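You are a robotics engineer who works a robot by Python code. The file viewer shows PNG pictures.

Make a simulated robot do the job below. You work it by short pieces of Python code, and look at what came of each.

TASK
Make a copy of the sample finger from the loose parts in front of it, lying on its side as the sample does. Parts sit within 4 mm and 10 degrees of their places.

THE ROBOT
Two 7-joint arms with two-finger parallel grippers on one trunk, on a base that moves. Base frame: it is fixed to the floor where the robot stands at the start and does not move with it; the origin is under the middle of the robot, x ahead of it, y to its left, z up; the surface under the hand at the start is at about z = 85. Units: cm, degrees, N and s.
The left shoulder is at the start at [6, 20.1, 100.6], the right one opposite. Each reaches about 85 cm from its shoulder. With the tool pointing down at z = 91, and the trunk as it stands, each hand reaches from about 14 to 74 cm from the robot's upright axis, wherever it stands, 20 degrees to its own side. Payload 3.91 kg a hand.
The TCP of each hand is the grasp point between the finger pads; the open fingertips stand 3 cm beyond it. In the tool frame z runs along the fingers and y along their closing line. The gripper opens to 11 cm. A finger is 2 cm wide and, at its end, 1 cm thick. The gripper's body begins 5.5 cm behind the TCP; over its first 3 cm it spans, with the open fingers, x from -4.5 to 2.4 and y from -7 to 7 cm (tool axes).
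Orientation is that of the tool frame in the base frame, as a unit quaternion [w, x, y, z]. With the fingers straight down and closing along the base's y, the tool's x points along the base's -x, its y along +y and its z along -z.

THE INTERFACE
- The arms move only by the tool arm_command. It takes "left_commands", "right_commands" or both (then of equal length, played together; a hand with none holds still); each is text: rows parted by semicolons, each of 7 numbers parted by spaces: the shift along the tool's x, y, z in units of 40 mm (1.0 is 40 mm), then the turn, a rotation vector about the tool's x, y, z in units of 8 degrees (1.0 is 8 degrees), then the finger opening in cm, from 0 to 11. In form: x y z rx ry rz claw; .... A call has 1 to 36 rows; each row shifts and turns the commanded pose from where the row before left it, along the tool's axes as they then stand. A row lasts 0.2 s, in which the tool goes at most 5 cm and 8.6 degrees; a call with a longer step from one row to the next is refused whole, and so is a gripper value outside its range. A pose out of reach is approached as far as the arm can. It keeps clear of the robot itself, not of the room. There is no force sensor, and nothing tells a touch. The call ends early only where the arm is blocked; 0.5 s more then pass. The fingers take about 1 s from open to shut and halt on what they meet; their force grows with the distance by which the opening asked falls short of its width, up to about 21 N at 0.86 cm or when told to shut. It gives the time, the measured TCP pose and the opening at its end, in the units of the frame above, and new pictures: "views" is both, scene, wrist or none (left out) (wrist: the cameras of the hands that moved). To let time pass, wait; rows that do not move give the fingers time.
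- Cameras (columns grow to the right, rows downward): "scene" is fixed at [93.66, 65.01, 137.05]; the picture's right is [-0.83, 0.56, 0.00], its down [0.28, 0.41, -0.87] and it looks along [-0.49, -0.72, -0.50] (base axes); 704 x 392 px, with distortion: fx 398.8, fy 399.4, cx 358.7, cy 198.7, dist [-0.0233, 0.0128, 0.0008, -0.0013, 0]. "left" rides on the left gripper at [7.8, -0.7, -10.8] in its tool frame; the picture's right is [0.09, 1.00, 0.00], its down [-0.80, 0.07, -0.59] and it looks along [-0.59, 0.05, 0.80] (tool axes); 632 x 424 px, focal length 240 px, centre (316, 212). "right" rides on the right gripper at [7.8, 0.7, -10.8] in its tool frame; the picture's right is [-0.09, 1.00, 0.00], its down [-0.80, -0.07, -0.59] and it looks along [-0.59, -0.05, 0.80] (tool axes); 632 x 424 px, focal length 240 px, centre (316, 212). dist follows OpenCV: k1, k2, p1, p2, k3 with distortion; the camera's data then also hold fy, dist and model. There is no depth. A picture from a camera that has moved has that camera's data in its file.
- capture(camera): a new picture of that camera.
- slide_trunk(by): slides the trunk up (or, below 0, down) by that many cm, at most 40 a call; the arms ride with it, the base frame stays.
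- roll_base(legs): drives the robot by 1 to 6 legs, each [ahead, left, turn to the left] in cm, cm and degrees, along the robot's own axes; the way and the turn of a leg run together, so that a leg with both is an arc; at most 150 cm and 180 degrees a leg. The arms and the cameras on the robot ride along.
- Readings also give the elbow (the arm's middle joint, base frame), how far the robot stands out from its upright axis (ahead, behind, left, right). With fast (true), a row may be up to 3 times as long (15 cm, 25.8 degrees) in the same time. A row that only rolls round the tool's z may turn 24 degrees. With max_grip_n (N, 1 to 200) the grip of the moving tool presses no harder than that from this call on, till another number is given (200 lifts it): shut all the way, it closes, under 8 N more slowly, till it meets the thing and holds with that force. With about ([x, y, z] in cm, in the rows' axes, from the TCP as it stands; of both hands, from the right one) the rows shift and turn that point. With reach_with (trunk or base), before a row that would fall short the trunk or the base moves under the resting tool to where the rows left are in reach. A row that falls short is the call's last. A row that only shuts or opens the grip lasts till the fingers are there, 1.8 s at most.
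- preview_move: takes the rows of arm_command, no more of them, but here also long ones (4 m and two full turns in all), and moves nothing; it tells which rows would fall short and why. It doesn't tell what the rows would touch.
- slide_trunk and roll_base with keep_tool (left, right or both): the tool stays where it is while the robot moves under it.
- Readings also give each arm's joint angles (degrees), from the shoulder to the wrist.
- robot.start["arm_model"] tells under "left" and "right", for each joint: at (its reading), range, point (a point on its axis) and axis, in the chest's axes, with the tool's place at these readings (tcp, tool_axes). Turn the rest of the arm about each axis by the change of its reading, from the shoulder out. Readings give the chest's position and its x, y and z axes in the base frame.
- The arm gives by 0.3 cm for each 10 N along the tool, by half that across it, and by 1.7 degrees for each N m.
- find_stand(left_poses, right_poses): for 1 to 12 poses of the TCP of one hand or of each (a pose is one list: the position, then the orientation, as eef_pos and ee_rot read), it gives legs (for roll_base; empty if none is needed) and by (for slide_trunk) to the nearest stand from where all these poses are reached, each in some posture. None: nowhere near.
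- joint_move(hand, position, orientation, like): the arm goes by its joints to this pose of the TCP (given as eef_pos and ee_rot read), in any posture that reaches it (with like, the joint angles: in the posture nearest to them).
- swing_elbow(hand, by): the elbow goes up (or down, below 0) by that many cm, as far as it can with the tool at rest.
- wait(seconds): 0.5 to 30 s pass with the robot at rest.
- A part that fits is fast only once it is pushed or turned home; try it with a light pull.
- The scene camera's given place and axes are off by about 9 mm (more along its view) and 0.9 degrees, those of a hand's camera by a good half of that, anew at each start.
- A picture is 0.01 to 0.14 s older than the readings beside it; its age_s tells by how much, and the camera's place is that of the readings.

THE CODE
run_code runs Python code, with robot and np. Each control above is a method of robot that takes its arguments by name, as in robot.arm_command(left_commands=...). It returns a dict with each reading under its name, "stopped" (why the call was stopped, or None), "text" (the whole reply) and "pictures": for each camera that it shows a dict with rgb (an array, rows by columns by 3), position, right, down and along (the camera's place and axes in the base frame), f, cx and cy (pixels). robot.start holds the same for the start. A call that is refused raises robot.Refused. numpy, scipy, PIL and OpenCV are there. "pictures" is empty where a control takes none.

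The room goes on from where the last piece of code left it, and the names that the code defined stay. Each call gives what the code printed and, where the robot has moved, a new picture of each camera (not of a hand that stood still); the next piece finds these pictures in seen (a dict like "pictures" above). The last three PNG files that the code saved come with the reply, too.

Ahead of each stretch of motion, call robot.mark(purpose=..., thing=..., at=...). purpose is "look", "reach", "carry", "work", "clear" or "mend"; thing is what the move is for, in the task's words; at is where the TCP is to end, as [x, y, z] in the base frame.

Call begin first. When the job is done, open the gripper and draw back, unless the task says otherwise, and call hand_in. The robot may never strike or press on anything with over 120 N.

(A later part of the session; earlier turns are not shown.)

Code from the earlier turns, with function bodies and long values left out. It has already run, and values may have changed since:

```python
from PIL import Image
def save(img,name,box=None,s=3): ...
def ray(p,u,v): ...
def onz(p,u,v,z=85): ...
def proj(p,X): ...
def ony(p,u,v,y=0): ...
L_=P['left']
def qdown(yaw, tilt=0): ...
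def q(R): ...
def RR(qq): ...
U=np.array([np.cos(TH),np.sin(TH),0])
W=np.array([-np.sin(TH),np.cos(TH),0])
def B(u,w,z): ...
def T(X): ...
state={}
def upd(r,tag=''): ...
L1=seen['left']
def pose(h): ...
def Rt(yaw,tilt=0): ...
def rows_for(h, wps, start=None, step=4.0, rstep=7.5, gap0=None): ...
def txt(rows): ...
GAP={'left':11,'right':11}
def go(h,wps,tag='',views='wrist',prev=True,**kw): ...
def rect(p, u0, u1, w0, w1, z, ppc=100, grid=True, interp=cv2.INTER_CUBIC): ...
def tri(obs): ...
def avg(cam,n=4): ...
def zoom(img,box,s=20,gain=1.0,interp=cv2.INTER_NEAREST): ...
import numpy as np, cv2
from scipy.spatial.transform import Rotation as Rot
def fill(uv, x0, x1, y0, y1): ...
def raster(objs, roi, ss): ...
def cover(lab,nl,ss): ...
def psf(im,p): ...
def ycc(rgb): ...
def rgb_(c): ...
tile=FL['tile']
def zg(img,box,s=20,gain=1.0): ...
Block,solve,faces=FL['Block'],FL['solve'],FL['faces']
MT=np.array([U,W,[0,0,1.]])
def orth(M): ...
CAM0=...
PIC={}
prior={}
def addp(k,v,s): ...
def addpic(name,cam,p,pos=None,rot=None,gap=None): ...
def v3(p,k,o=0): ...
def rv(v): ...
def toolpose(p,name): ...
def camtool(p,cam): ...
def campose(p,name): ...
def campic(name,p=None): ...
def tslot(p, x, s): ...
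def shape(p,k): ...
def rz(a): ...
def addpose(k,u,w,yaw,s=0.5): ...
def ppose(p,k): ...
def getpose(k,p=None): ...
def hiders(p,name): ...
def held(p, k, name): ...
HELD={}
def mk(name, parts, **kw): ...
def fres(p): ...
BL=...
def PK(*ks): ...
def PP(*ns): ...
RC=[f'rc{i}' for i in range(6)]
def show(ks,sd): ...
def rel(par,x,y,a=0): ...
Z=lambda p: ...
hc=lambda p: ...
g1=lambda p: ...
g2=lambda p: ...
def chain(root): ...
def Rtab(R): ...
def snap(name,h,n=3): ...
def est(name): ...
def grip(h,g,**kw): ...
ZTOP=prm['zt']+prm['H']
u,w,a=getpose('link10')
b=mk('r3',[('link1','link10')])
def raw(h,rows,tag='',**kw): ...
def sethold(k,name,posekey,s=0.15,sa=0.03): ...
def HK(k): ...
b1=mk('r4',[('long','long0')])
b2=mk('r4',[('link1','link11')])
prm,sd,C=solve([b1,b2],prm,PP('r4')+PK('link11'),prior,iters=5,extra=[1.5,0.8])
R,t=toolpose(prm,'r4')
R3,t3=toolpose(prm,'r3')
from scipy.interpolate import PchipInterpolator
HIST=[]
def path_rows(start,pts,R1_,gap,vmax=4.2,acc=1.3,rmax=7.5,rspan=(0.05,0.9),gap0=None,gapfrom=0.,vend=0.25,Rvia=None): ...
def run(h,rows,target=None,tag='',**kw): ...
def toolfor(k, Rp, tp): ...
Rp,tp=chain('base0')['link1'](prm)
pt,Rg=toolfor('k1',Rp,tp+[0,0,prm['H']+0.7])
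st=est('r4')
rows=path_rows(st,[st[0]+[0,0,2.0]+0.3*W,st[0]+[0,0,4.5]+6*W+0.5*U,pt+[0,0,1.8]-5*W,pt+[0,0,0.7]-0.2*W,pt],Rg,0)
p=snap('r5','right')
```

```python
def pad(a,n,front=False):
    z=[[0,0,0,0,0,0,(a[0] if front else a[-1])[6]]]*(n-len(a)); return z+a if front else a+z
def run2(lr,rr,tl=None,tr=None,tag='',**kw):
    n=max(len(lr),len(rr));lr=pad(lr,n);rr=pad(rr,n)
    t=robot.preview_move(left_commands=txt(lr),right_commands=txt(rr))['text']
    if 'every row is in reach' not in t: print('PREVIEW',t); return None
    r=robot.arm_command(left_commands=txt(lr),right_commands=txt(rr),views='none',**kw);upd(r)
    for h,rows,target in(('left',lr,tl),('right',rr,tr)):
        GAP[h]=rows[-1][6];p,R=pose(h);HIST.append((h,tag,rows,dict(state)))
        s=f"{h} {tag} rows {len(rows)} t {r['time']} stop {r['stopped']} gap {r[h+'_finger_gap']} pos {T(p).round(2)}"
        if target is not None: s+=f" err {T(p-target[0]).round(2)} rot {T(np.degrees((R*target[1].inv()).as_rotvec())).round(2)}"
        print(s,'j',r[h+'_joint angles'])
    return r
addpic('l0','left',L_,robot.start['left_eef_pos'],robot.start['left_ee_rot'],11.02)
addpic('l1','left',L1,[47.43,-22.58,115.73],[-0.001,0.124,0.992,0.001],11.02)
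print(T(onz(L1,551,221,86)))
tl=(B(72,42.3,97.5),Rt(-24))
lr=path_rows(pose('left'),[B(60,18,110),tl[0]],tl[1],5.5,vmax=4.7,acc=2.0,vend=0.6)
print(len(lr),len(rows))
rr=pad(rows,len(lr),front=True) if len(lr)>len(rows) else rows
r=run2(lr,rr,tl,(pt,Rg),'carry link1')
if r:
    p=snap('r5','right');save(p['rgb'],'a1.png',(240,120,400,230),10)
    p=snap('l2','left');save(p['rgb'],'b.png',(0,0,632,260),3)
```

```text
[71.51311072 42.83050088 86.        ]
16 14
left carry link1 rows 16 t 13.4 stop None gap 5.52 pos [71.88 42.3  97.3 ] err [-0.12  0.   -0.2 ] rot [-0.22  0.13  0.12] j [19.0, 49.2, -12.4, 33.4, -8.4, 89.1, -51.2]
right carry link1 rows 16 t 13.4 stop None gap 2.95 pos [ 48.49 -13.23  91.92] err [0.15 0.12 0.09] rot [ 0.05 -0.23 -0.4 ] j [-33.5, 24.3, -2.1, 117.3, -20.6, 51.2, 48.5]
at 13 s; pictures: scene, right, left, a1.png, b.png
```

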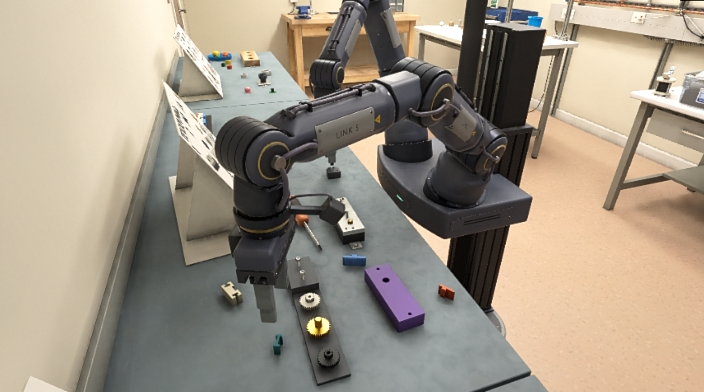

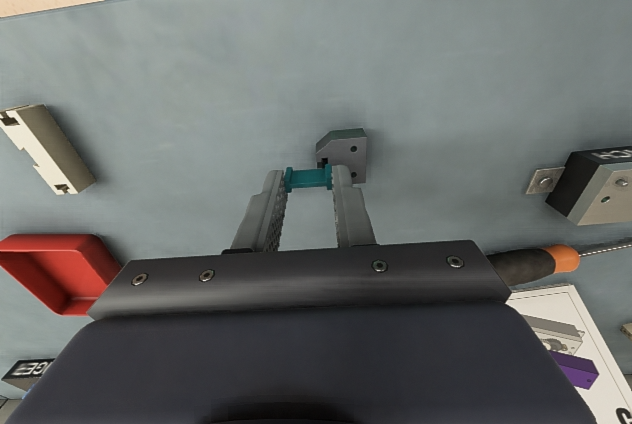

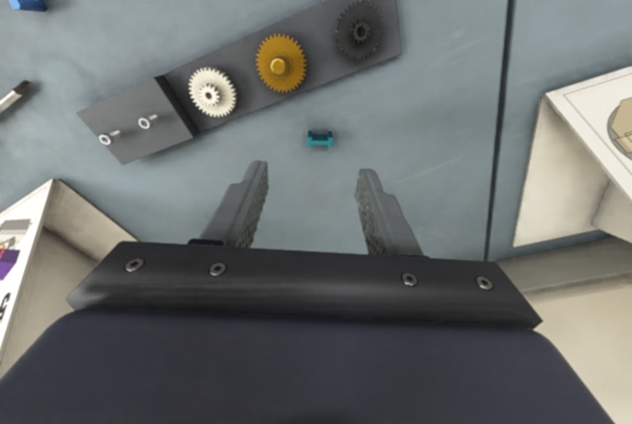

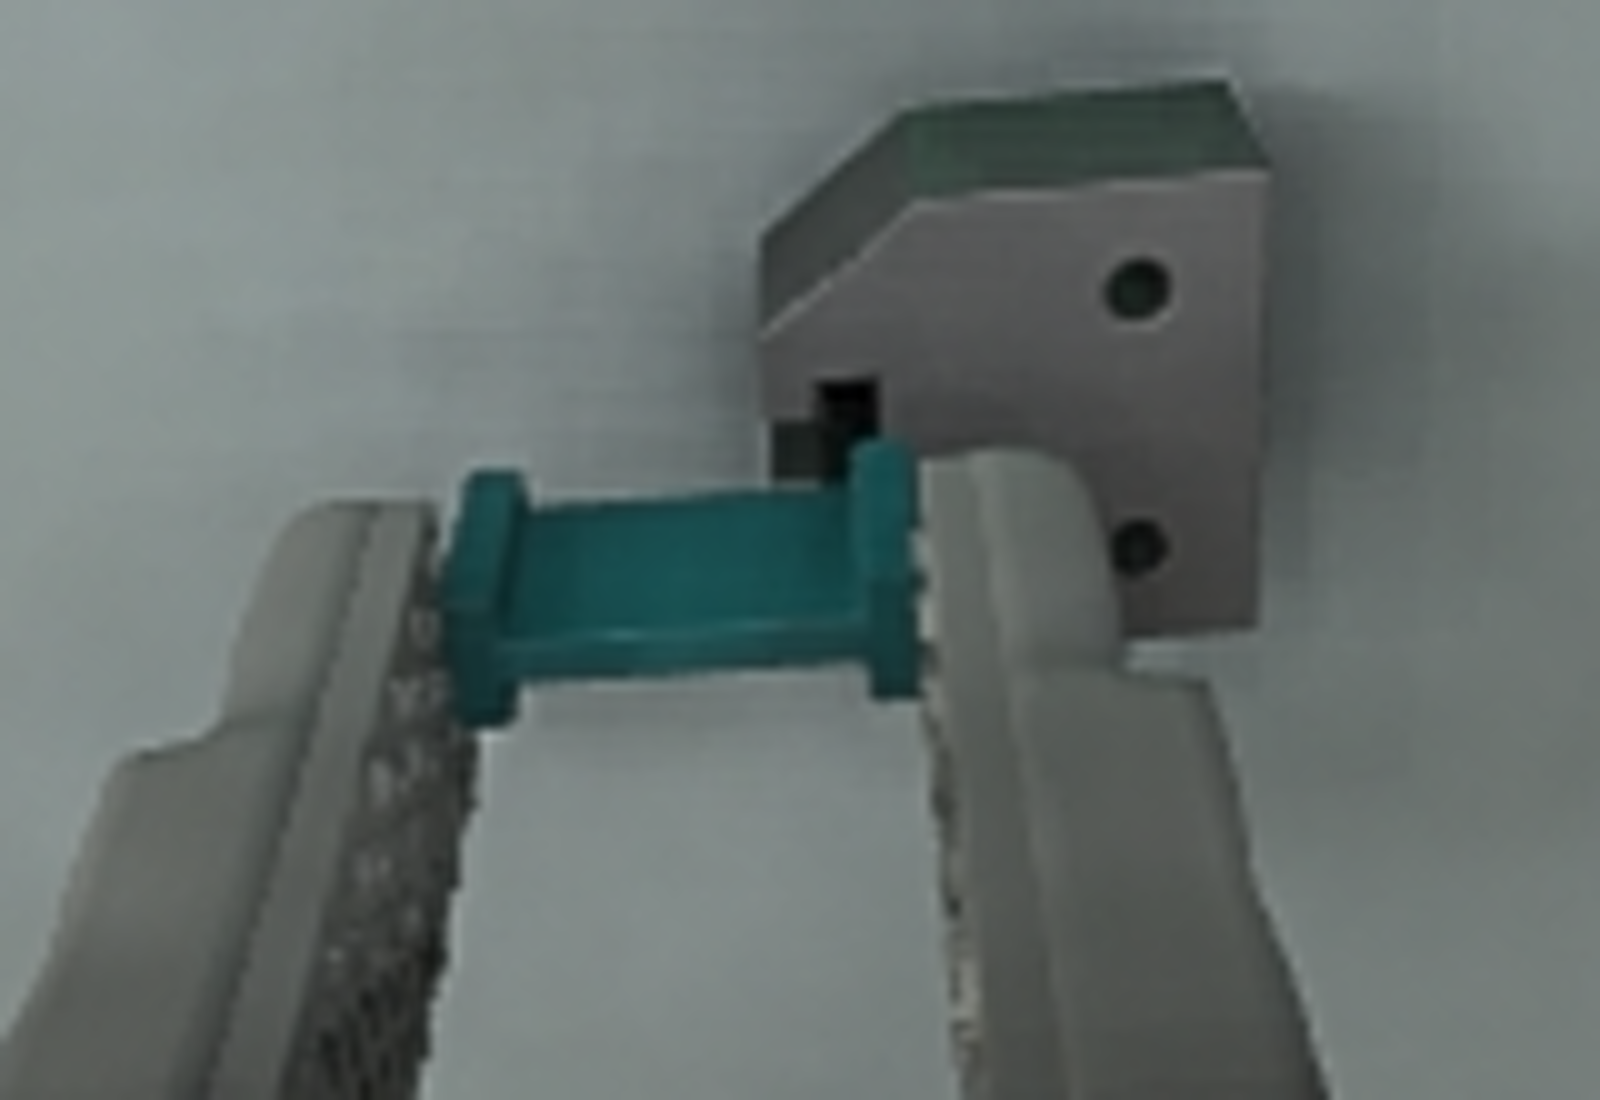

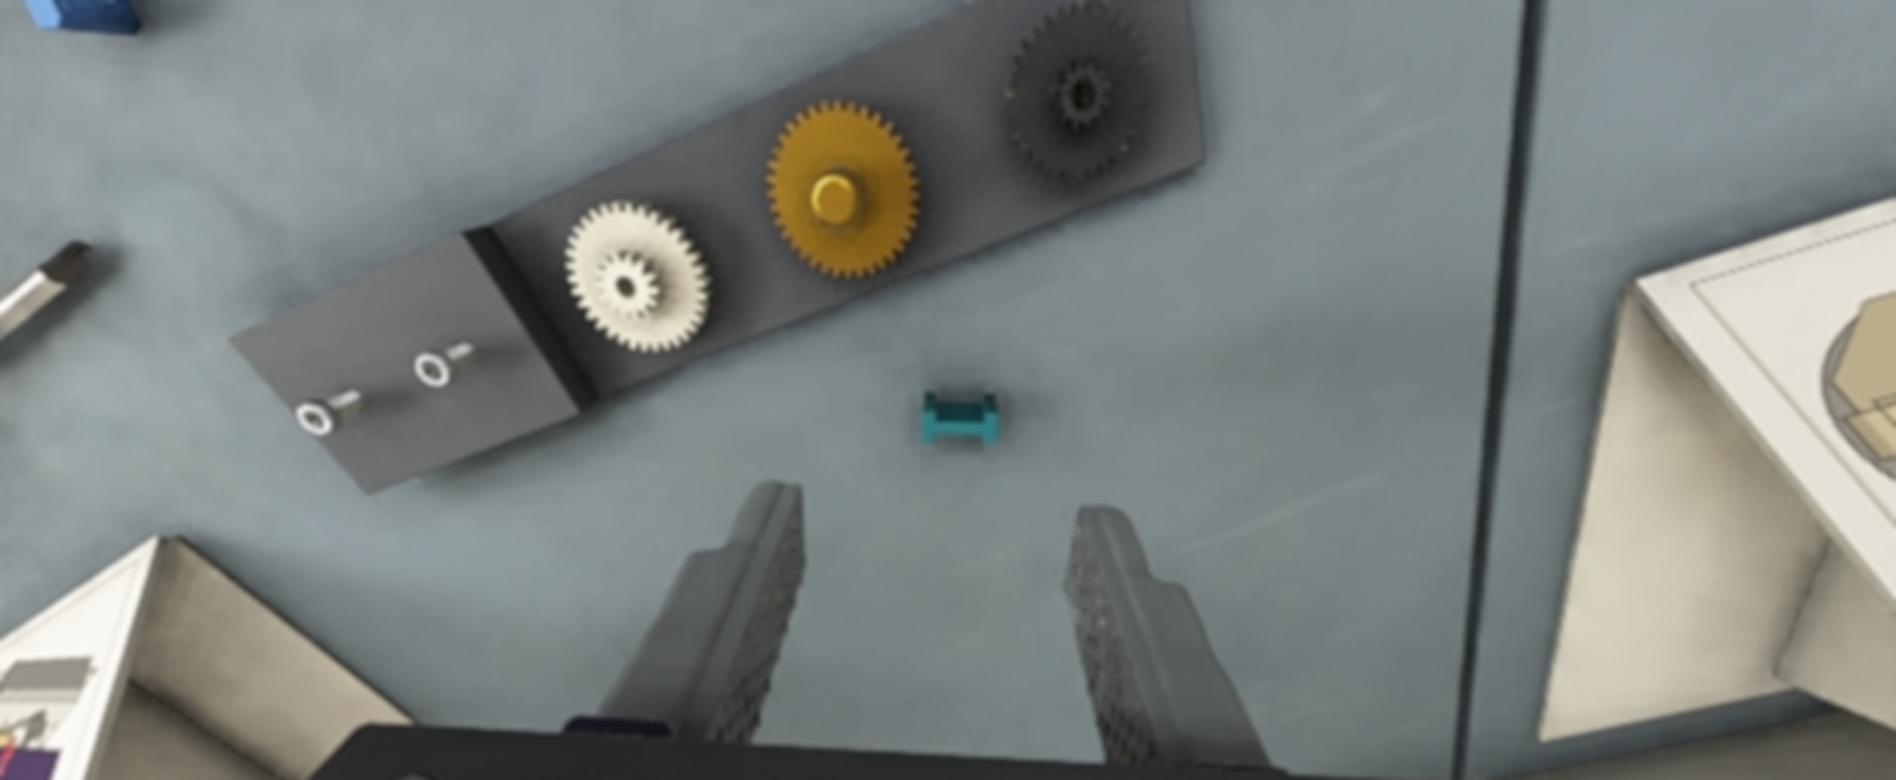

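```python
def heldworld(p,k,name):
    R,t=toolpose(p,name);Rh,th_=held(p,k,name);return R@Rh,t+R@th_
ONT=[]
def ores(p):
    out=list(fres(p))
    for k,name in ONT:
        R,t=heldworld(p,k,name);out+=[(t[2]-p['zt'])/0.015,R[0,2]/0.008,R[1,2]/0.008]
    return np.array(out)
ONT.append(('k1','r4'))
BL+=[mk('r3',[('long','long0')]),mk('r4',[('long','long0')]),mk('r5',[('long','long0')])]
b4=mk('r4',[('link1','k1')]);b5=mk('r5',[('base','base0'),('link1','k1')])
prm,sd,C=solve([b5,BL[-1]],prm,PP('r5'),prior,iters=2,extra=[1.5,0.8])
fr=RC+['fw','fz','fg','zt','H','Hl','Lk','Wk','ck','ek','L1','wh','th','tw']+PK('long0','link10','base0','tip0','pad20')+PP('r0','r1','r2','r3','r4','r5')+HK('k1')
prm,sd,C=solve(BL+[b4,b5],prm,fr,prior,iters=3,resfn=ores);show(fr,sd)
def offset(k,name,target,pt_=(0,0,0),p=None,C=None,fr=None):
    def f(p):
        R,t=heldworld(p,k,name);Rp,tp=target(p);x=np.array(pt_,float)
        return np.r_[(t+R@x)-(tp+Rp@x),np.degrees(cv2.Rodrigues(R@Rp.T)[0].ravel())]
    p=p or prm;o=f(p);s=''
    if C is not None:
        J=np.array([(f({**p,k_:p[k_]+1e-5})-o)/1e-5 for k_ in fr]).T;s=np.sqrt(np.diag(J@C@J.T)).round(3)
    print('offset u w z | rot',o.round(3),'sd',s);return o
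tg=chain('base0')['link1'];hp=(-(prm['L1']-prm['th'])/2,0,0)
o=offset('k1','r5',tg,hp,C=C,fr=fr)
Image.fromarray(tile([b5.view(prm,10,1.5),BL[-1].view(prm,8)])).save('a1.png')
```

```text
0 rms [1.8, 5.6] step/sd 5.1
1 rms [2.4, 3.0] step/sd 3.9
0 rms [7.6, 6.5, 6.3, 8.8, 6.4, 4.2, 3.1, 3.2, 7.1, 4.8, 4.0, 4.0, 9.7, 6.2, 8.0, 4.0, 4.7] step/sd 6.1
1 rms [7.6, 6.5, 6.3, 8.8, 6.3, 4.0, 3.1, 3.5, 7.0, 4.8, 4.0, 3.8, 7.1, 6.2, 8.2, 3.9, 4.1] step/sd 1.5
2 rms [7.6, 6.5, 6.3, 8.9, 6.3, 3.9, 3.1, 3.6, 7.0, 4.8, 4.0, 3.8, 6.5, 6.2, 8.3, 3.9, 4.1] step/sd 1.5
rc0=-0.052(0.004)  rc1=0.451(0.003)  rc2=-0.139(0.012)  rc3=0.082(0.007)  rc4=0.006(0.008)  rc5=0.002(0.010)  fw=0.981(0.011)  fz=2.987(0.022)  fg=0.053(0.010)  zt=84.949(0.021)  H=1.932(0.002)  Hl=1.892(0.006)  Lk=3.576(0.006)  Wk=3.587(0.009)  ck=1.191(0.010)  ek=1.770(0.015)  L1=3.019(0.005)  wh=0.927(0.004)  th=0.361(0.003)  tw=0.338(0.003)  long0.u=45.335(0.017)  long0.w=-32.389(0.017)  long0.a=-2.944(0.022)  link10.u=45.004(0.017)  link10.w=-46.509(0.017)  link10.a=-65.847(0.077)  base0.u=48.287(0.018)  base0.w=-12.660(0.017)  base0.a=-91.859(0.085)  tip0.u=62.716(0.020)  tip0.w=-25.571(0.019)  tip0.a=-138.523(0.104)  pad20.u=60.055(0.020)  pad20.w=-19.531(0.019)  pad20.a=177.667(0.314)  r0_0=0.030(0.020)  r0_1=0.024(0.019)  r0_2=0.056(0.019)  r0_3=-0.056(0.024)  r0_4=-0.013(0.031)  r0_5=-0.084(0.018)  r1_0=0.005(0.019)  r1_1=-0.059(0.017)  r1_2=-0.023(0.019)  r1_3=-0.049(0.016)  r1_4=0.039(0.028)  r1_5=0.005(0.014)  r2_0=0.011(0.017)  r2_1=0.008(0.017)  r2_2=-0.045(0.017)  r2_3=0.008(0.012)  r2_4=-0.065(0.026)  r2_5=0.015(0.013)  r3_0=0.058(0.017)  r3_1=0.015(0.017)  r3_2=-0.011(0.018)  r3_3=-0.056(0.030)  r3_4=0.006(0.044)  r3_5=-0.025(0.021)  r4_0=-0.044(0.019)  r4_1=-0.063(0.018)  r4_2=-0.025(0.019)  r4_3=-0.045(0.036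)  r4_4=0.001(0.050)  r4_5=0.062(0.042)  r5_0=-0.061(0.017)  r5_1=0.078(0.017)  r5_2=0.049(0.017)  r5_3=-0.183(0.015)  r5_4=-0.098(0.017)  r5_5=0.104(0.011)  k1.h0=-0.001(0.008)  k1.h1=-0.010(0.004)  k1.h2=0.001(0.018)  k1.h3=-0.054(0.128)  k1.h4=-0.127(0.134)  k1.h5=0.085(0.116)
offset u w z | rot [ 0.044  0.164  2.823 -0.147 -0.456 -0.513] sd [0.008 0.005 0.014 0.13  0.134 0.143]
at 13 s; pictures: a1.png
```

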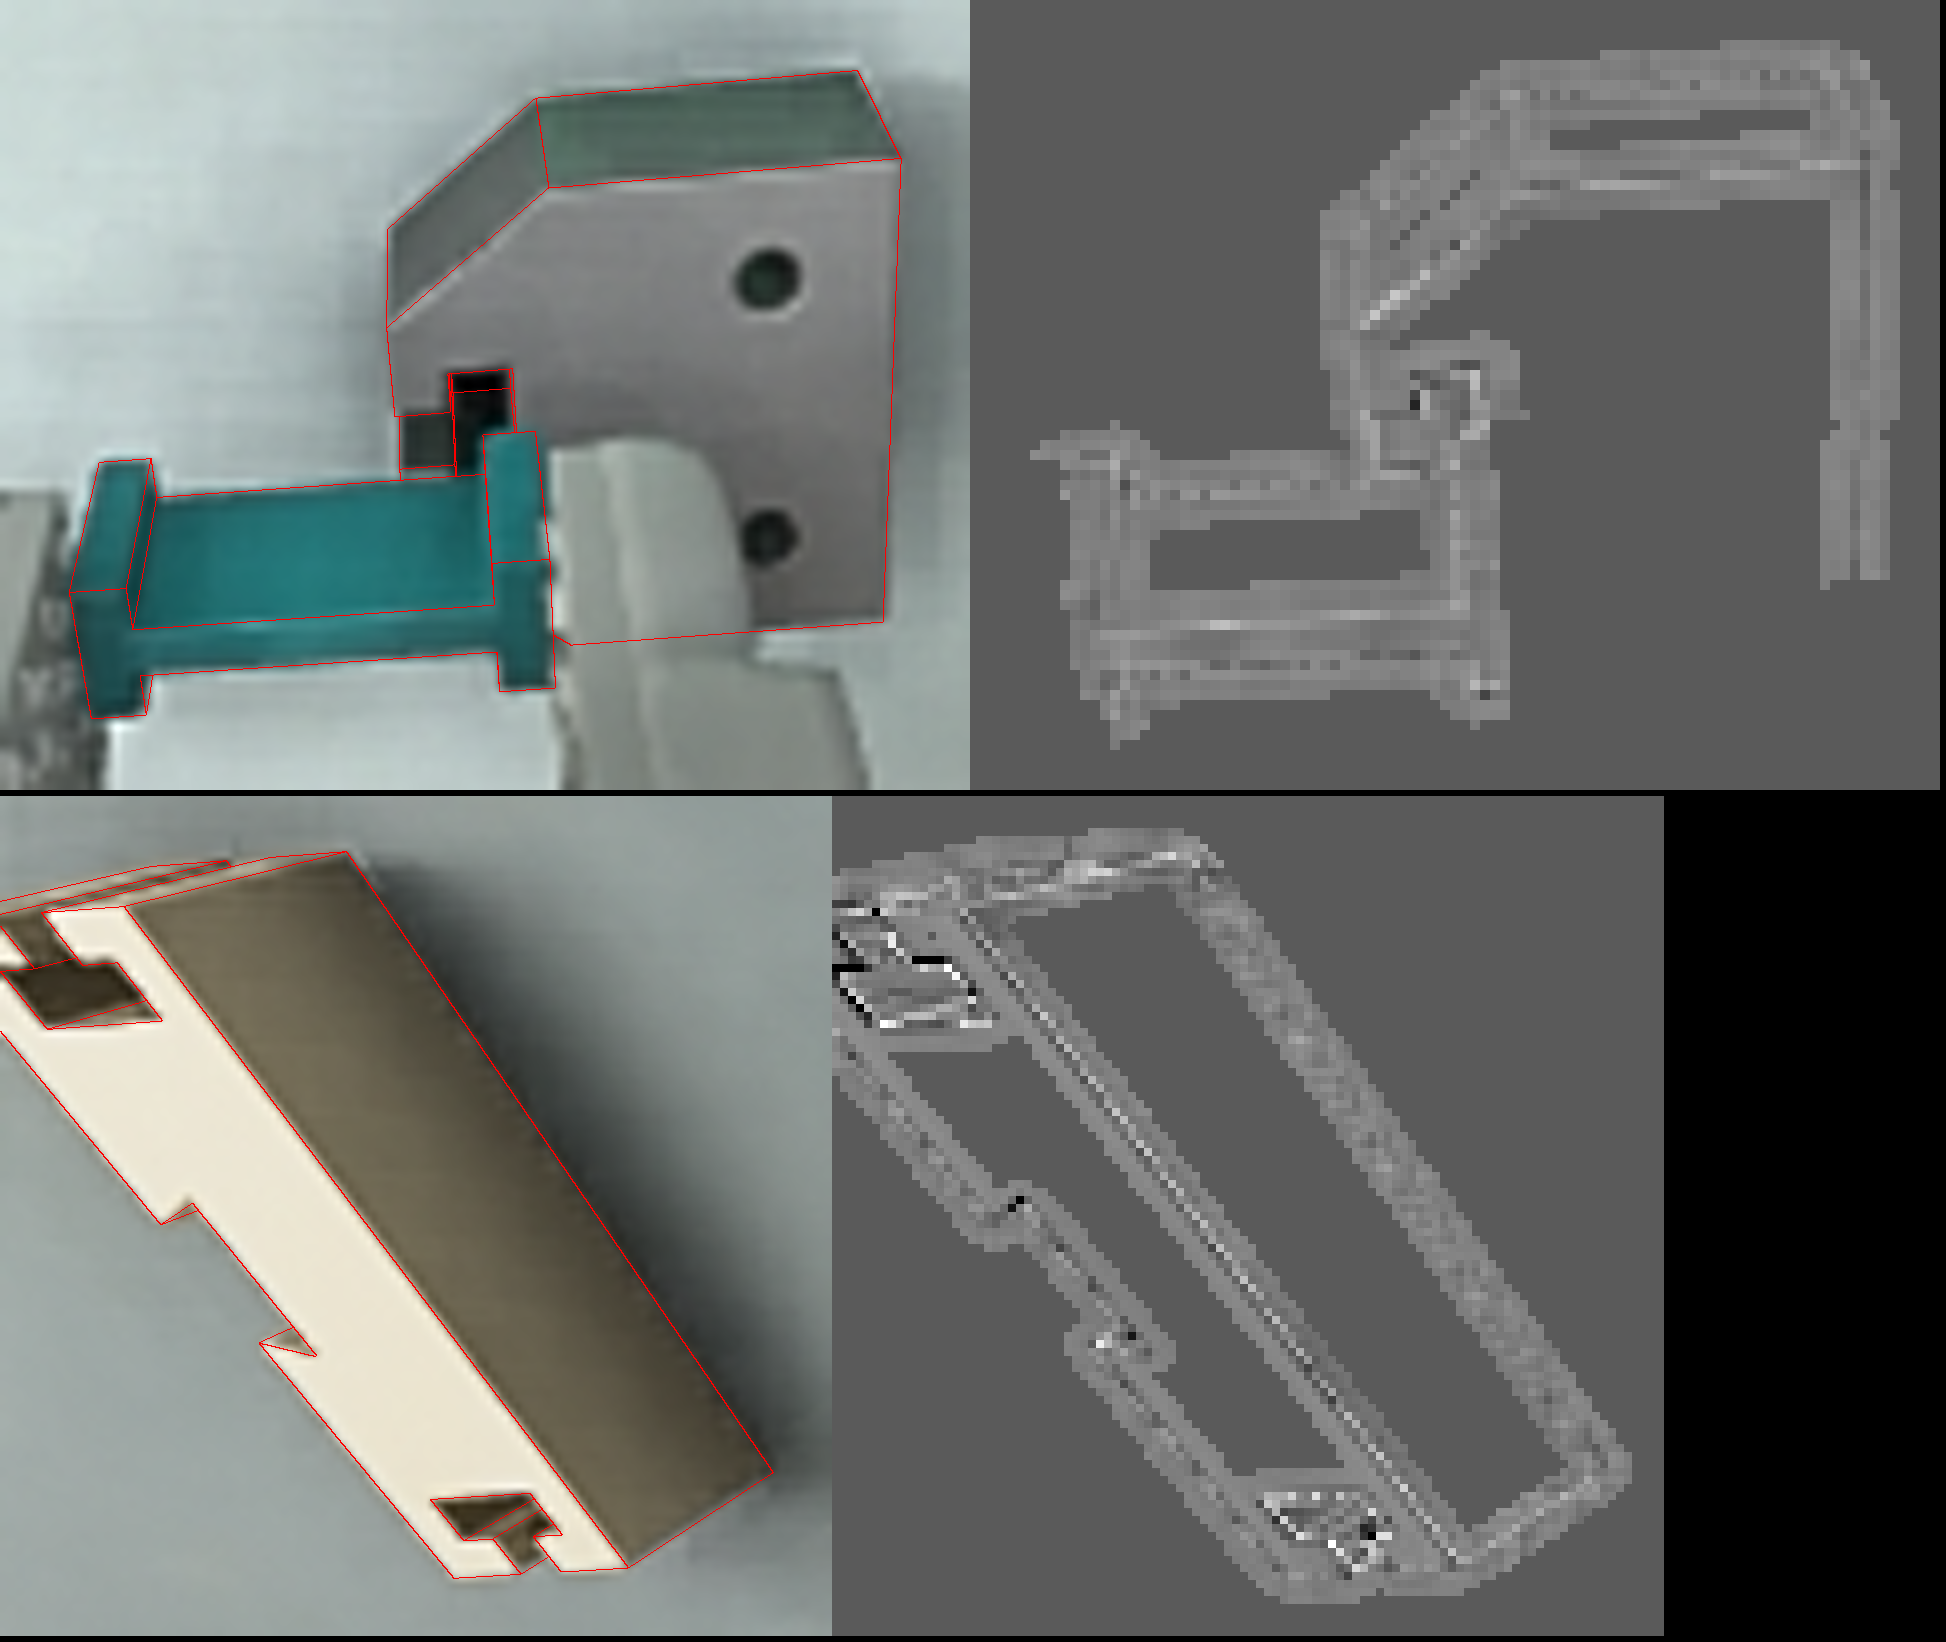

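```python
def nudge(h,ds,rot=None,tag='nudge',gap=None,**kw):
    # ds: list of shifts in bench axes, one a row; rot: turn (degrees, bench axes) spread over them
    p,R=pose(h);rows=[];g=GAP[h] if gap is None else gap
    rvv=np.zeros(3) if rot is None else R.inv().apply(MT.T@np.array(rot,float))/len(ds)
    for d in ds:
        rows.append(list(R.inv().apply(MT.T@np.array(d,float))/4)+list(rvv/8)+[g]);R=R*Rot.from_rotvec(np.radians(rvv))
    return run(h,rows,(p+MT.T@np.sum(ds,0),R),tag,**kw)
def measure(name,h,k,sh,parts,target,pt_,marks=(),freeheld=False,freeparts=(),z=10,gain=1.4,extra=[1.2,0.7],iters=4):
    global prm
    if name not in PIC: snap(name,h)
    bs=[mk(name,list(parts)+[(sh,k)])]+[mk(name,[m]) for m in marks]
    fr=PP(name)+(HK(k) if freeheld else [])+PK(*freeparts)
    pr=dict(prior)
    for f in fr[6:]: pr[f]=(prm[f],0.03 if f[-2:] in('h0','h1','h2') else 0.01 if '.h' in f else 0.05 if f.endswith('.a') else 0.2)
    prm,sd,C=solve(bs,prm,fr,pr,iters=iters,extra=extra,verbose=False);show(fr,sd);print('rms',[round(b.rms[0],1) for b in bs])
    o=offset(k,name,target,pt_,C=C,fr=fr)
    Image.fromarray(tile([bs[0].view(prm,z,gain)])).save('a1.png')
    return o
nudge('right',[(-0.04,-0.16,-0.3),(0,0,-0.25),(0,0,-0.13)])
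o=measure('r6','right','k1','link1',[('base','base0')],tg,hp,marks=[('long','long0')])
```

```text
nudge rows 3 t 14.4 stop None gap 2.95 pos [ 48.23 -13.43  91.31] err [-0.22 -0.04  0.07] rot [-0.11 -0.01  0.  ] j [-33.2, 25.0, -2.4, 118.1, -21.0, 49.7, 48.5]
r6_0=0.004(0.003)  r6_1=0.044(0.003)  r6_2=0.023(0.004)  r6_3=-0.108(0.013)  r6_4=-0.017(0.012)  r6_5=-0.030(0.006)
rms [3.6, 6.8]
offset u w z | rot [-0.024 -0.108  2.103 -0.168 -0.393 -0.675] sd [0.002 0.003 0.004 0.013 0.012 0.006]
at 14 s; pictures: scene, right
```

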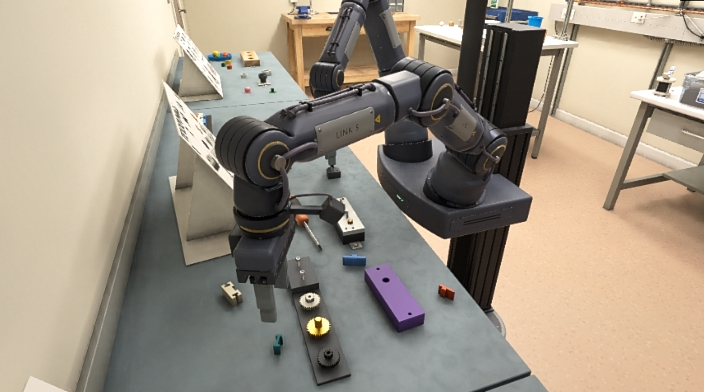

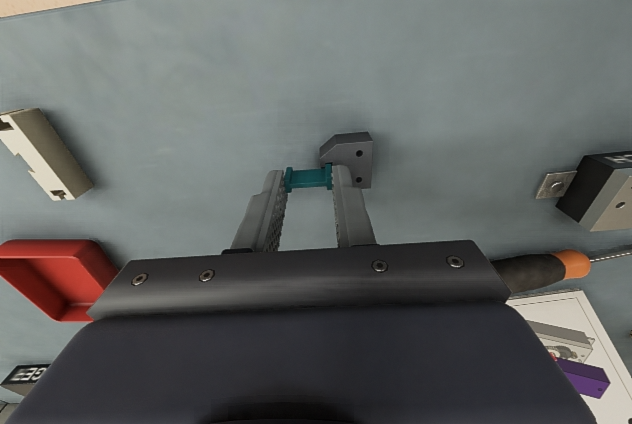

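```python
for n in('r2','r3','r4','r5','r6'):
    R,t=toolpose(prm,n);c=PIC[n]['p'];Rc=orth(np.array([c['right'],c['down'],c['along']]).T)@CAM0['right'][1].T
    tc_=T(c['position']-Rc@CAM0['right'][0])
    e=Rot.from_matrix(R@Rot.from_euler('y',180,degrees=True).as_matrix().T).as_euler('ZYX',degrees=True)
    print(n,'seen',t.round(3),'cam',tc_.round(3),'tcp',(2*PIC[n]['t']-tc_).round(3),'ypr',e.round(2))
print(state)
b=mk('r6',[('base','base0'),('link1','k1')])
Image.fromarray(tile([b.view(prm,9,1.5)])).save('a.png')
```

```text
r2 seen [ 44.422 -46.766  94.283] cam [ 44.442 -46.786  94.371] tcp [ 44.381 -46.763  94.285] ypr [22.89 -0.45 -0.25]
r3 seen [ 45.257 -46.611  89.363] cam [ 45.23  -46.668  89.339] tcp [ 45.167 -46.585  89.408] ypr [24.43  0.49 -0.03]
r4 seen [ 45.232 -46.588  89.198] cam [ 45.305 -46.53   89.208] tcp [ 45.247 -46.519  89.238] ypr [24.55  0.56  0.13]
r5 seen [ 48.385 -13.166  92.018] cam [ 48.399 -13.271  92.02 ] tcp [ 48.492 -13.219  91.919] ypr [-1.8   0.27 -0.07]
r6 seen [ 48.318 -13.437  91.299] cam [ 48.395 -13.543  91.244] tcp [ 48.234 -13.419  91.309] ypr [-1.96  0.33 -0.09]
{'stopped': None, 'time': 14.4, 'left_eef_pos': [80.16, 23.11, 97.31], 'left_ee_rot': [-0.001, 0.328, 0.945, -0.002], 'left_finger_gap': 5.52, 'left_joint angles': [19.0, 49.2, -12.4, 33.4, -8.4, 89.1, -51.2], 'left_elbow': [49.38, 15.98, 118.38], 'right_eef_pos': [43.38, -25.0, 91.31], 'right_ee_rot': [-0.003, 0.142, 0.99, 0.001], 'right_finger_gap': 2.95, 'right_joint angles': [-33.2, 25.0, -2.4, 118.1, -21.0, 49.7, 48.5], 'right_elbow': [23.18, -38.09, 132.08], 'trunk travel left (down, up)': [-45.0, 14.0], 'robot x, y, heading': [11.5, -11.14, -13.9], 'stands out': [63.3, 28.7, 55.9, 30.4], 'chest position': [11.79, -10.9, 100.58], 'chest axes': [[0.9696, -0.2446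, -0.0021], [0.2446, 0.9696, -0.0009], [0.0023, 0.0004, 1.0]], 'arm_model': {'left': {'at': [-47.43, 26.46, -1.21, 71.61, -13.26, 96.51, 46.46], 'range': [[-129.0, 129.0], [-84.0, 118.0], [-147.0, 147.0], [2.0, 152.0], [-164.0, 164.0], [-115.0, 115.0], [-172.0, 172.0]], 'point': [[5.9, 14.7, -15.1], [5.88, 20.23, 0.01], [8.93, 20.22, 9.68], [16.04, 20.21, 32.25], [22.87, 13.02, 33.4], [37.38, -2.26, 35.83], [37.39, -2.26, 28.83]], 'axis': [[-0.0011, 0.3437, 0.9391], [0.7367, 0.6353, -0.2317], [-0.3004, 0.0005, -0.9538], [0.7238, 0.6514, -0.2276], [-0.6843, 0.7201, -0.1148], [0.7249, 0.6888, 0.0002], [-0.0011, 0.0009, 1.0]], 'slides': [False, False, False, False, False, False, False], 'tcp': [37.41, -2.28, 15.33], 'tool_axes': [[-1.0, 0.0, -0.0011], [0.0, 1.0, -0.0009], [0.0011, -0.0009, -1.0]]}, 'right': {'at': [-12.19, -5.78, -20.22, 91.25, -21.84, 91.17, -9.01], 'range': [[-129.0, 129.0], [-84.0, 118.0], [-147.0, 147.0], [2.0, 152.0], [-164.0, 164.0], [-115.0, 115.0], [-172.0, 172.0]], 'point': [[5.9, -14.55, -15.08], [5.88, -20.05, 0.05], [4.87, -23.71, 9.45], [2.52, -32.23, 31.4], [12.38, -33.8, 31.61], [33.33, -37.12, 32.07], [33.34, -37.12, 25.07]], 'axis': [[0.0011, 0.3421, -0.9397], [-0.2115, 0.9185, 0.3341], [-0.0995, -0.3603, 0.9275], [0.1375, 0.9182, 0.3715], [0.9874, -0.1566, 0.0216], [0.1566, 0.9877, -0.0006], [0.0011, -0.0007, -1.0]], 'slides': [False, False, False, False, False, False, False], 'tcp': [33.35, -37.13, 11.57], 'tool_axes': [[-1.0, 0.0, -0.0011], [0.0, 1.0, -0.0007], [0.0011, -0.0007, -1.0]]}}, "right joints allow a turn about the tool's z of": [200.0, -260.0], "left joints allow a turn about the tool's z of": [120.0, -230.0]}
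at 14 s; pictures: a.png
```

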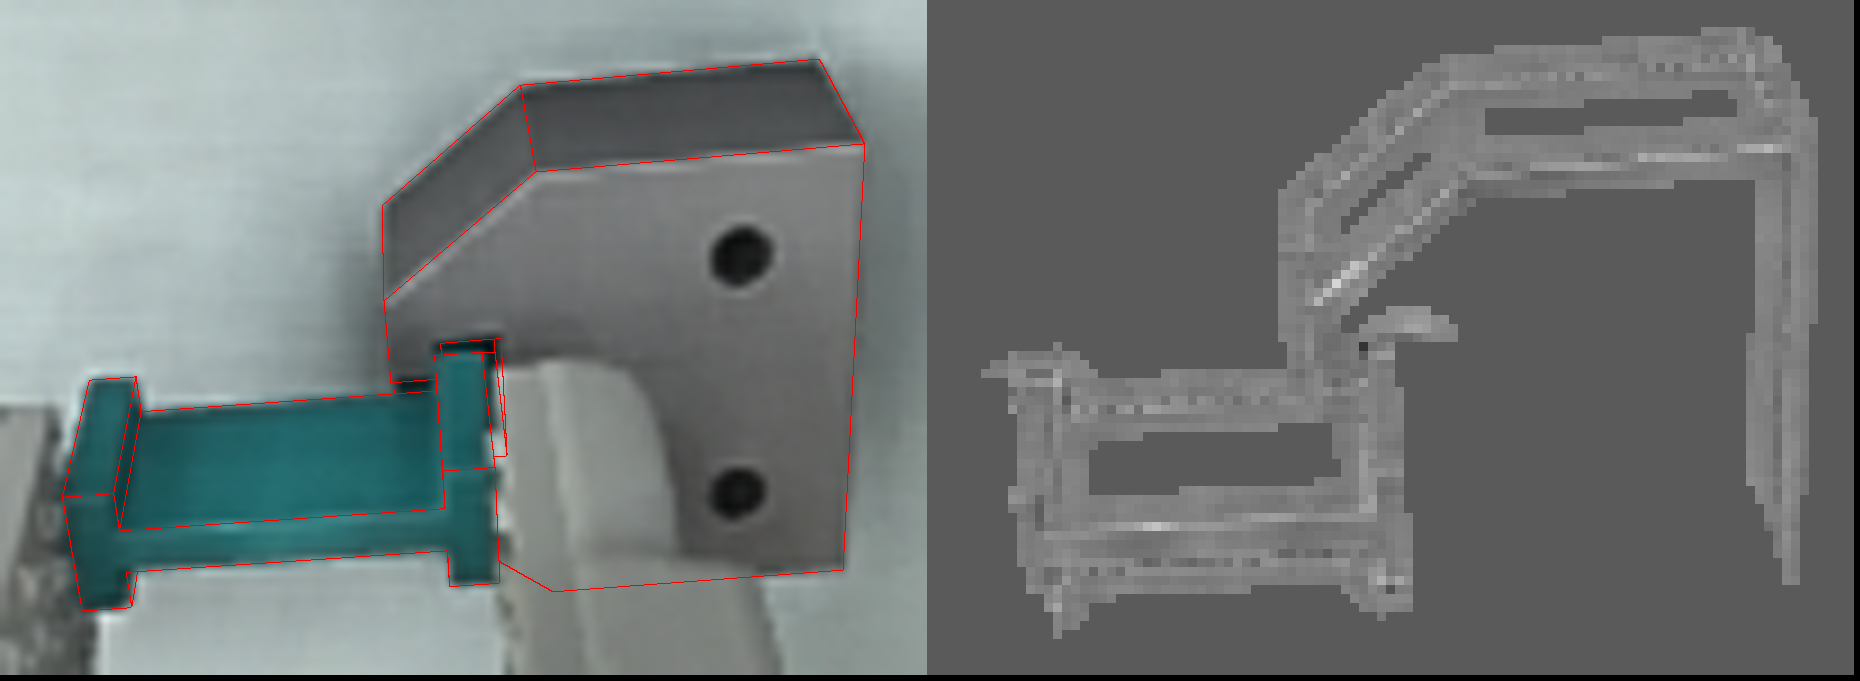

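```python
nudge('right',[(0.024,0.105,-0.04)])
o=measure('r7','right','k1','link1',[('base','base0')],tg,hp,marks=[('long','long0')],z=9)
```

```text
nudge rows 1 t 14.7 stop None gap 2.95 pos [ 48.24 -13.4   91.33] err [-0.02 -0.08  0.06] rot [0. 0. 0.] j [-33.2, 25.0, -2.4, 118.0, -21.0, 49.7, 48.5]
r7_0=0.007(0.003)  r7_1=0.053(0.003)  r7_2=0.000(0.004)  r7_3=-0.094(0.013)  r7_4=-0.032(0.012)  r7_5=-0.021(0.007)
rms [3.5, 6.6]
offset u w z | rot [-0.017 -0.075  2.097 -0.142 -0.428 -0.662] sd [0.002 0.003 0.004 0.013 0.012 0.007]
at 15 s; pictures: scene, a1.png
```

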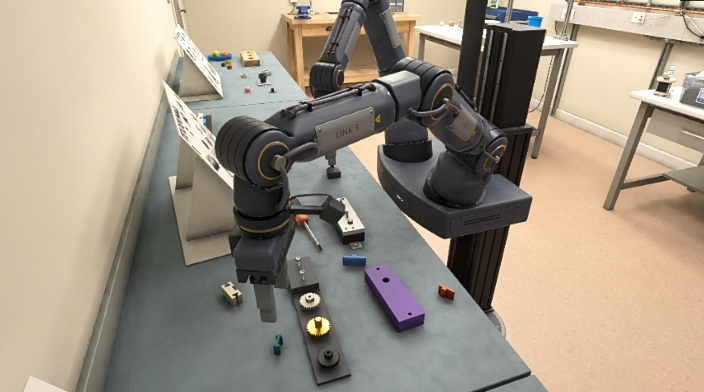

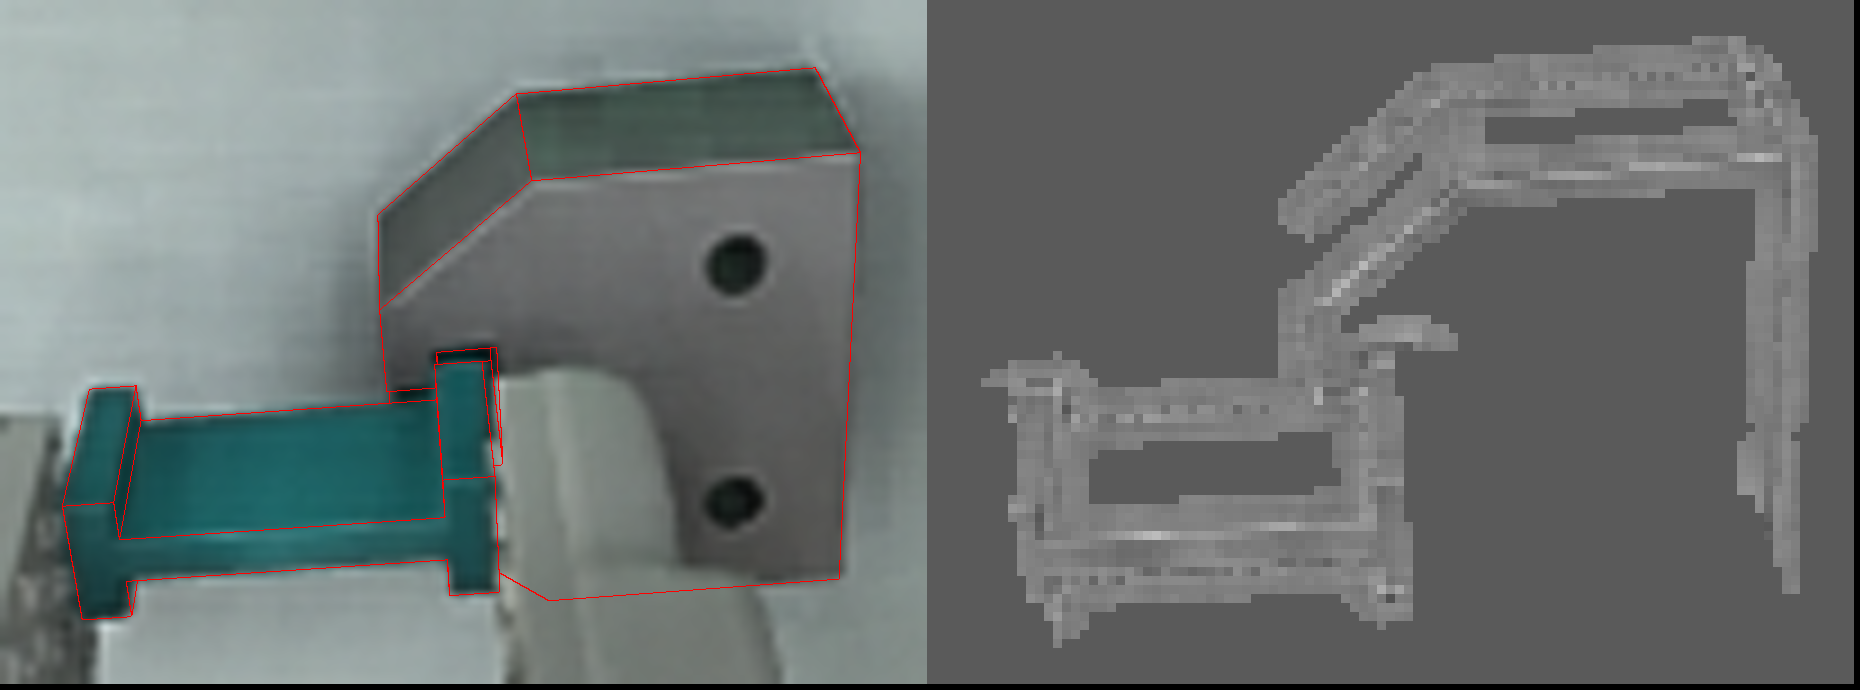

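```python
upd(robot.wait(seconds=0.6));print(state['time'])
o=measure('r8','right','k1','link1',[('base','base0')],tg,hp,marks=[('long','long0')],z=9)
```

```text
15.3
r8_0=0.019(0.003)  r8_1=0.045(0.003)  r8_2=0.007(0.004)  r8_3=-0.115(0.013)  r8_4=-0.010(0.012)  r8_5=-0.029(0.006)
rms [3.6, 6.8]
offset u w z | rot [-0.005 -0.075  2.114 -0.105 -0.406 -0.674] sd [0.002 0.003 0.005 0.013 0.012 0.006]
at 15 s; pictures: scene, a1.png
```

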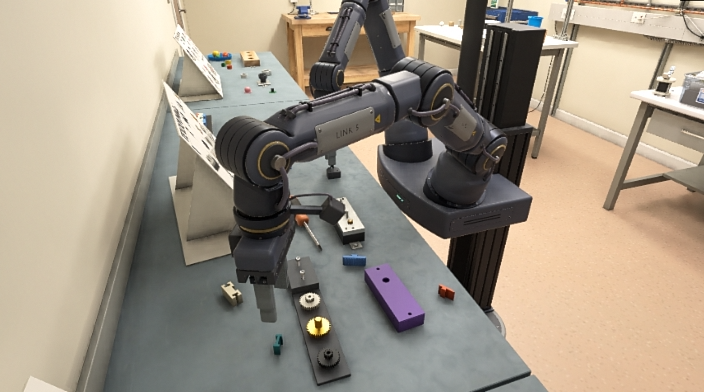

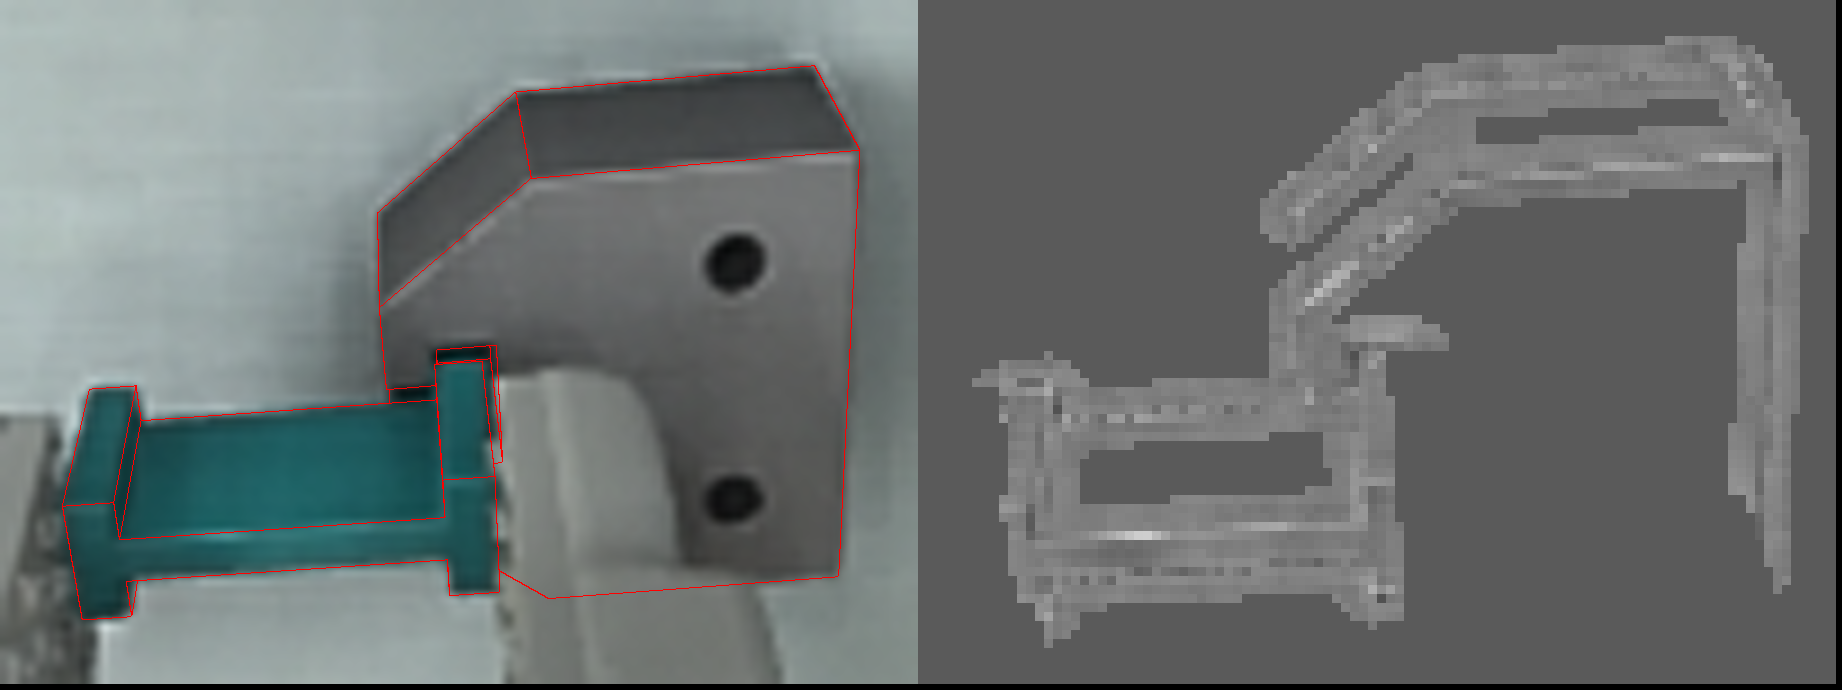

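```python
nudge('right',[(0.0,0.05,-0.06),(0,0,-0.05)])
o=measure('r9','right','k1','link1',[('base','base0')],tg,hp,marks=[('long','long0')],z=9)
```

```text
nudge rows 2 t 16.2 stop None gap 2.95 pos [ 48.28 -13.52  91.17] err [ 0.04 -0.16 -0.06] rot [-0.11 -0.01  0.  ] j [-33.2, 25.2, -2.4, 118.1, -21.0, 49.5, 48.6]
r9_0=-0.007(0.003)  r9_1=0.152(0.003)  r9_2=0.022(0.004)  r9_3=-0.109(0.012)  r9_4=-0.087(0.013)  r9_5=-0.043(0.006)
rms [3.5, 6.4]
offset u w z | rot [-0.054 -0.008  2.019 -0.133 -0.413 -0.68 ] sd [0.002 0.003 0.004 0.012 0.012 0.006]
at 16 s; pictures: scene, a1.png
```

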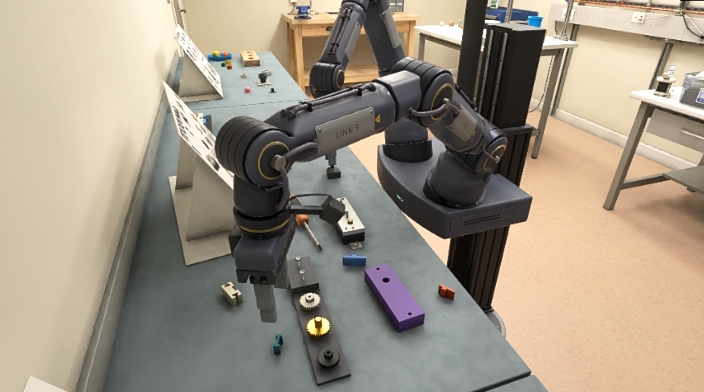

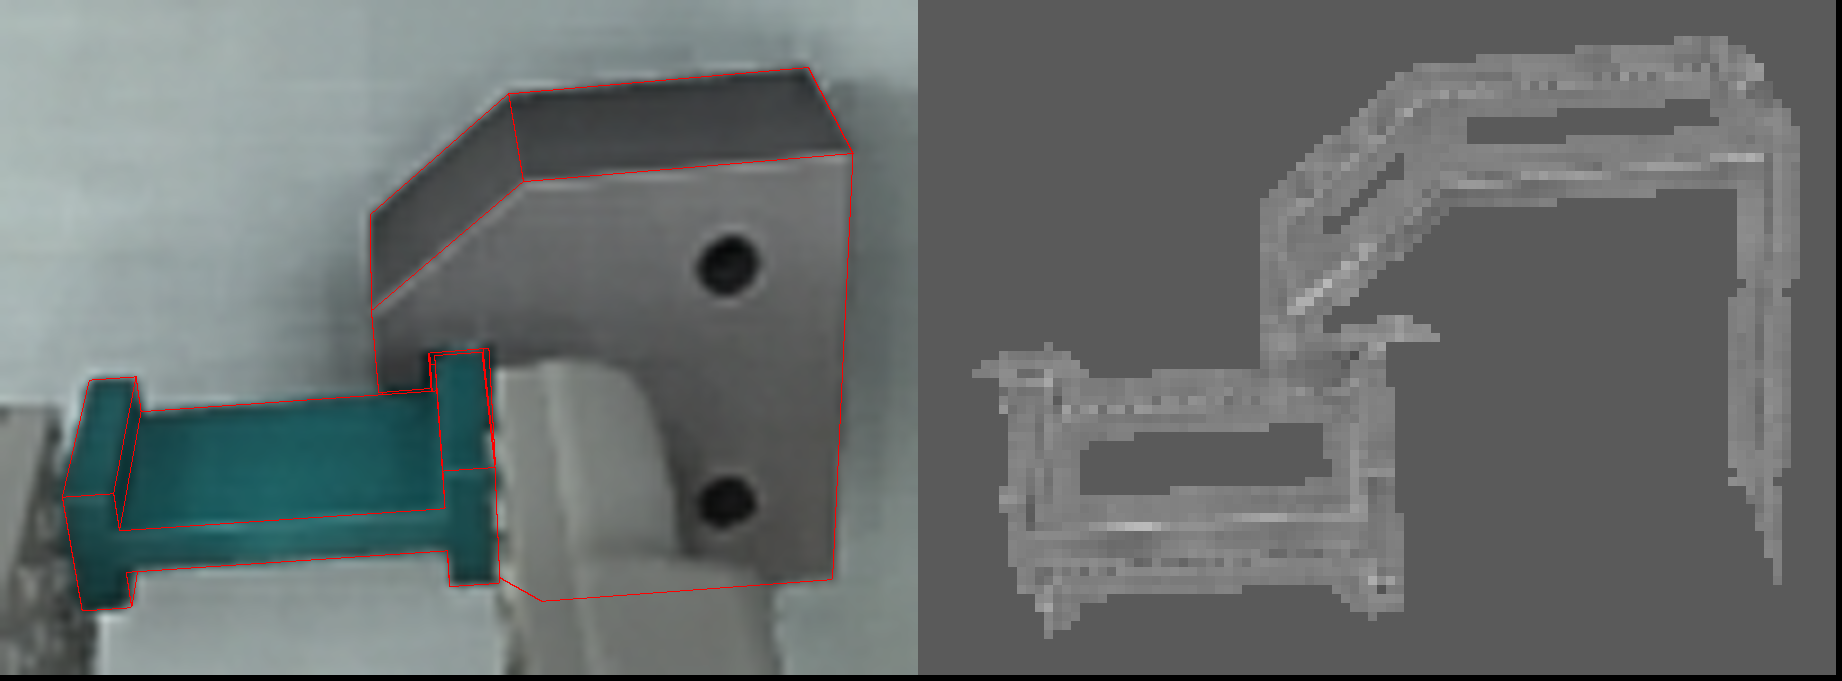

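```python
robot.mark(purpose='carry',thing='long link',at=list(pose('right')[0]-[0,0,1.2]))
nudge('right',[(0.055,0.0,-0.02),(0,0,-0.08),(0,0,-0.12),(0,0,-0.15)])
o=measure('r10','right','k1','link1',[('base','base0')],tg,hp,marks=[('long','long0')],z=9,freeheld=True,freeparts=['base0'])
```

```text
nudge rows 4 t 17.2 stop None gap 2.95 pos [ 48.34 -13.4   90.8 ] err [0.01 0.12 0.  ] rot [ 0.11  0.01 -0.  ] j [-33.2, 25.7, -2.6, 118.3, -21.2, 48.8, 48.8]
r10_0=0.037(0.005)  r10_1=0.086(0.005)  r10_2=0.050(0.006)  r10_3=-0.113(0.015)  r10_4=-0.099(0.014)  r10_5=-0.020(0.013)  k1.h0=-0.006(0.009)  k1.h1=-0.006(0.004)  k1.h2=-0.004(0.017)  k1.h3=-0.257(0.175)  k1.h4=-0.268(0.154)  k1.h5=0.188(0.170)  base0.u=48.290(0.006)  base0.w=-12.618(0.006)  base0.a=-91.544(0.104)
rms [3.8, 6.6]
offset u w z | rot [ 0.021 -0.008  1.697  0.141 -0.633 -1.076] sd [0.011 0.006 0.019 0.176 0.155 0.199]
at 17 s; pictures: scene, right, a1.png
```

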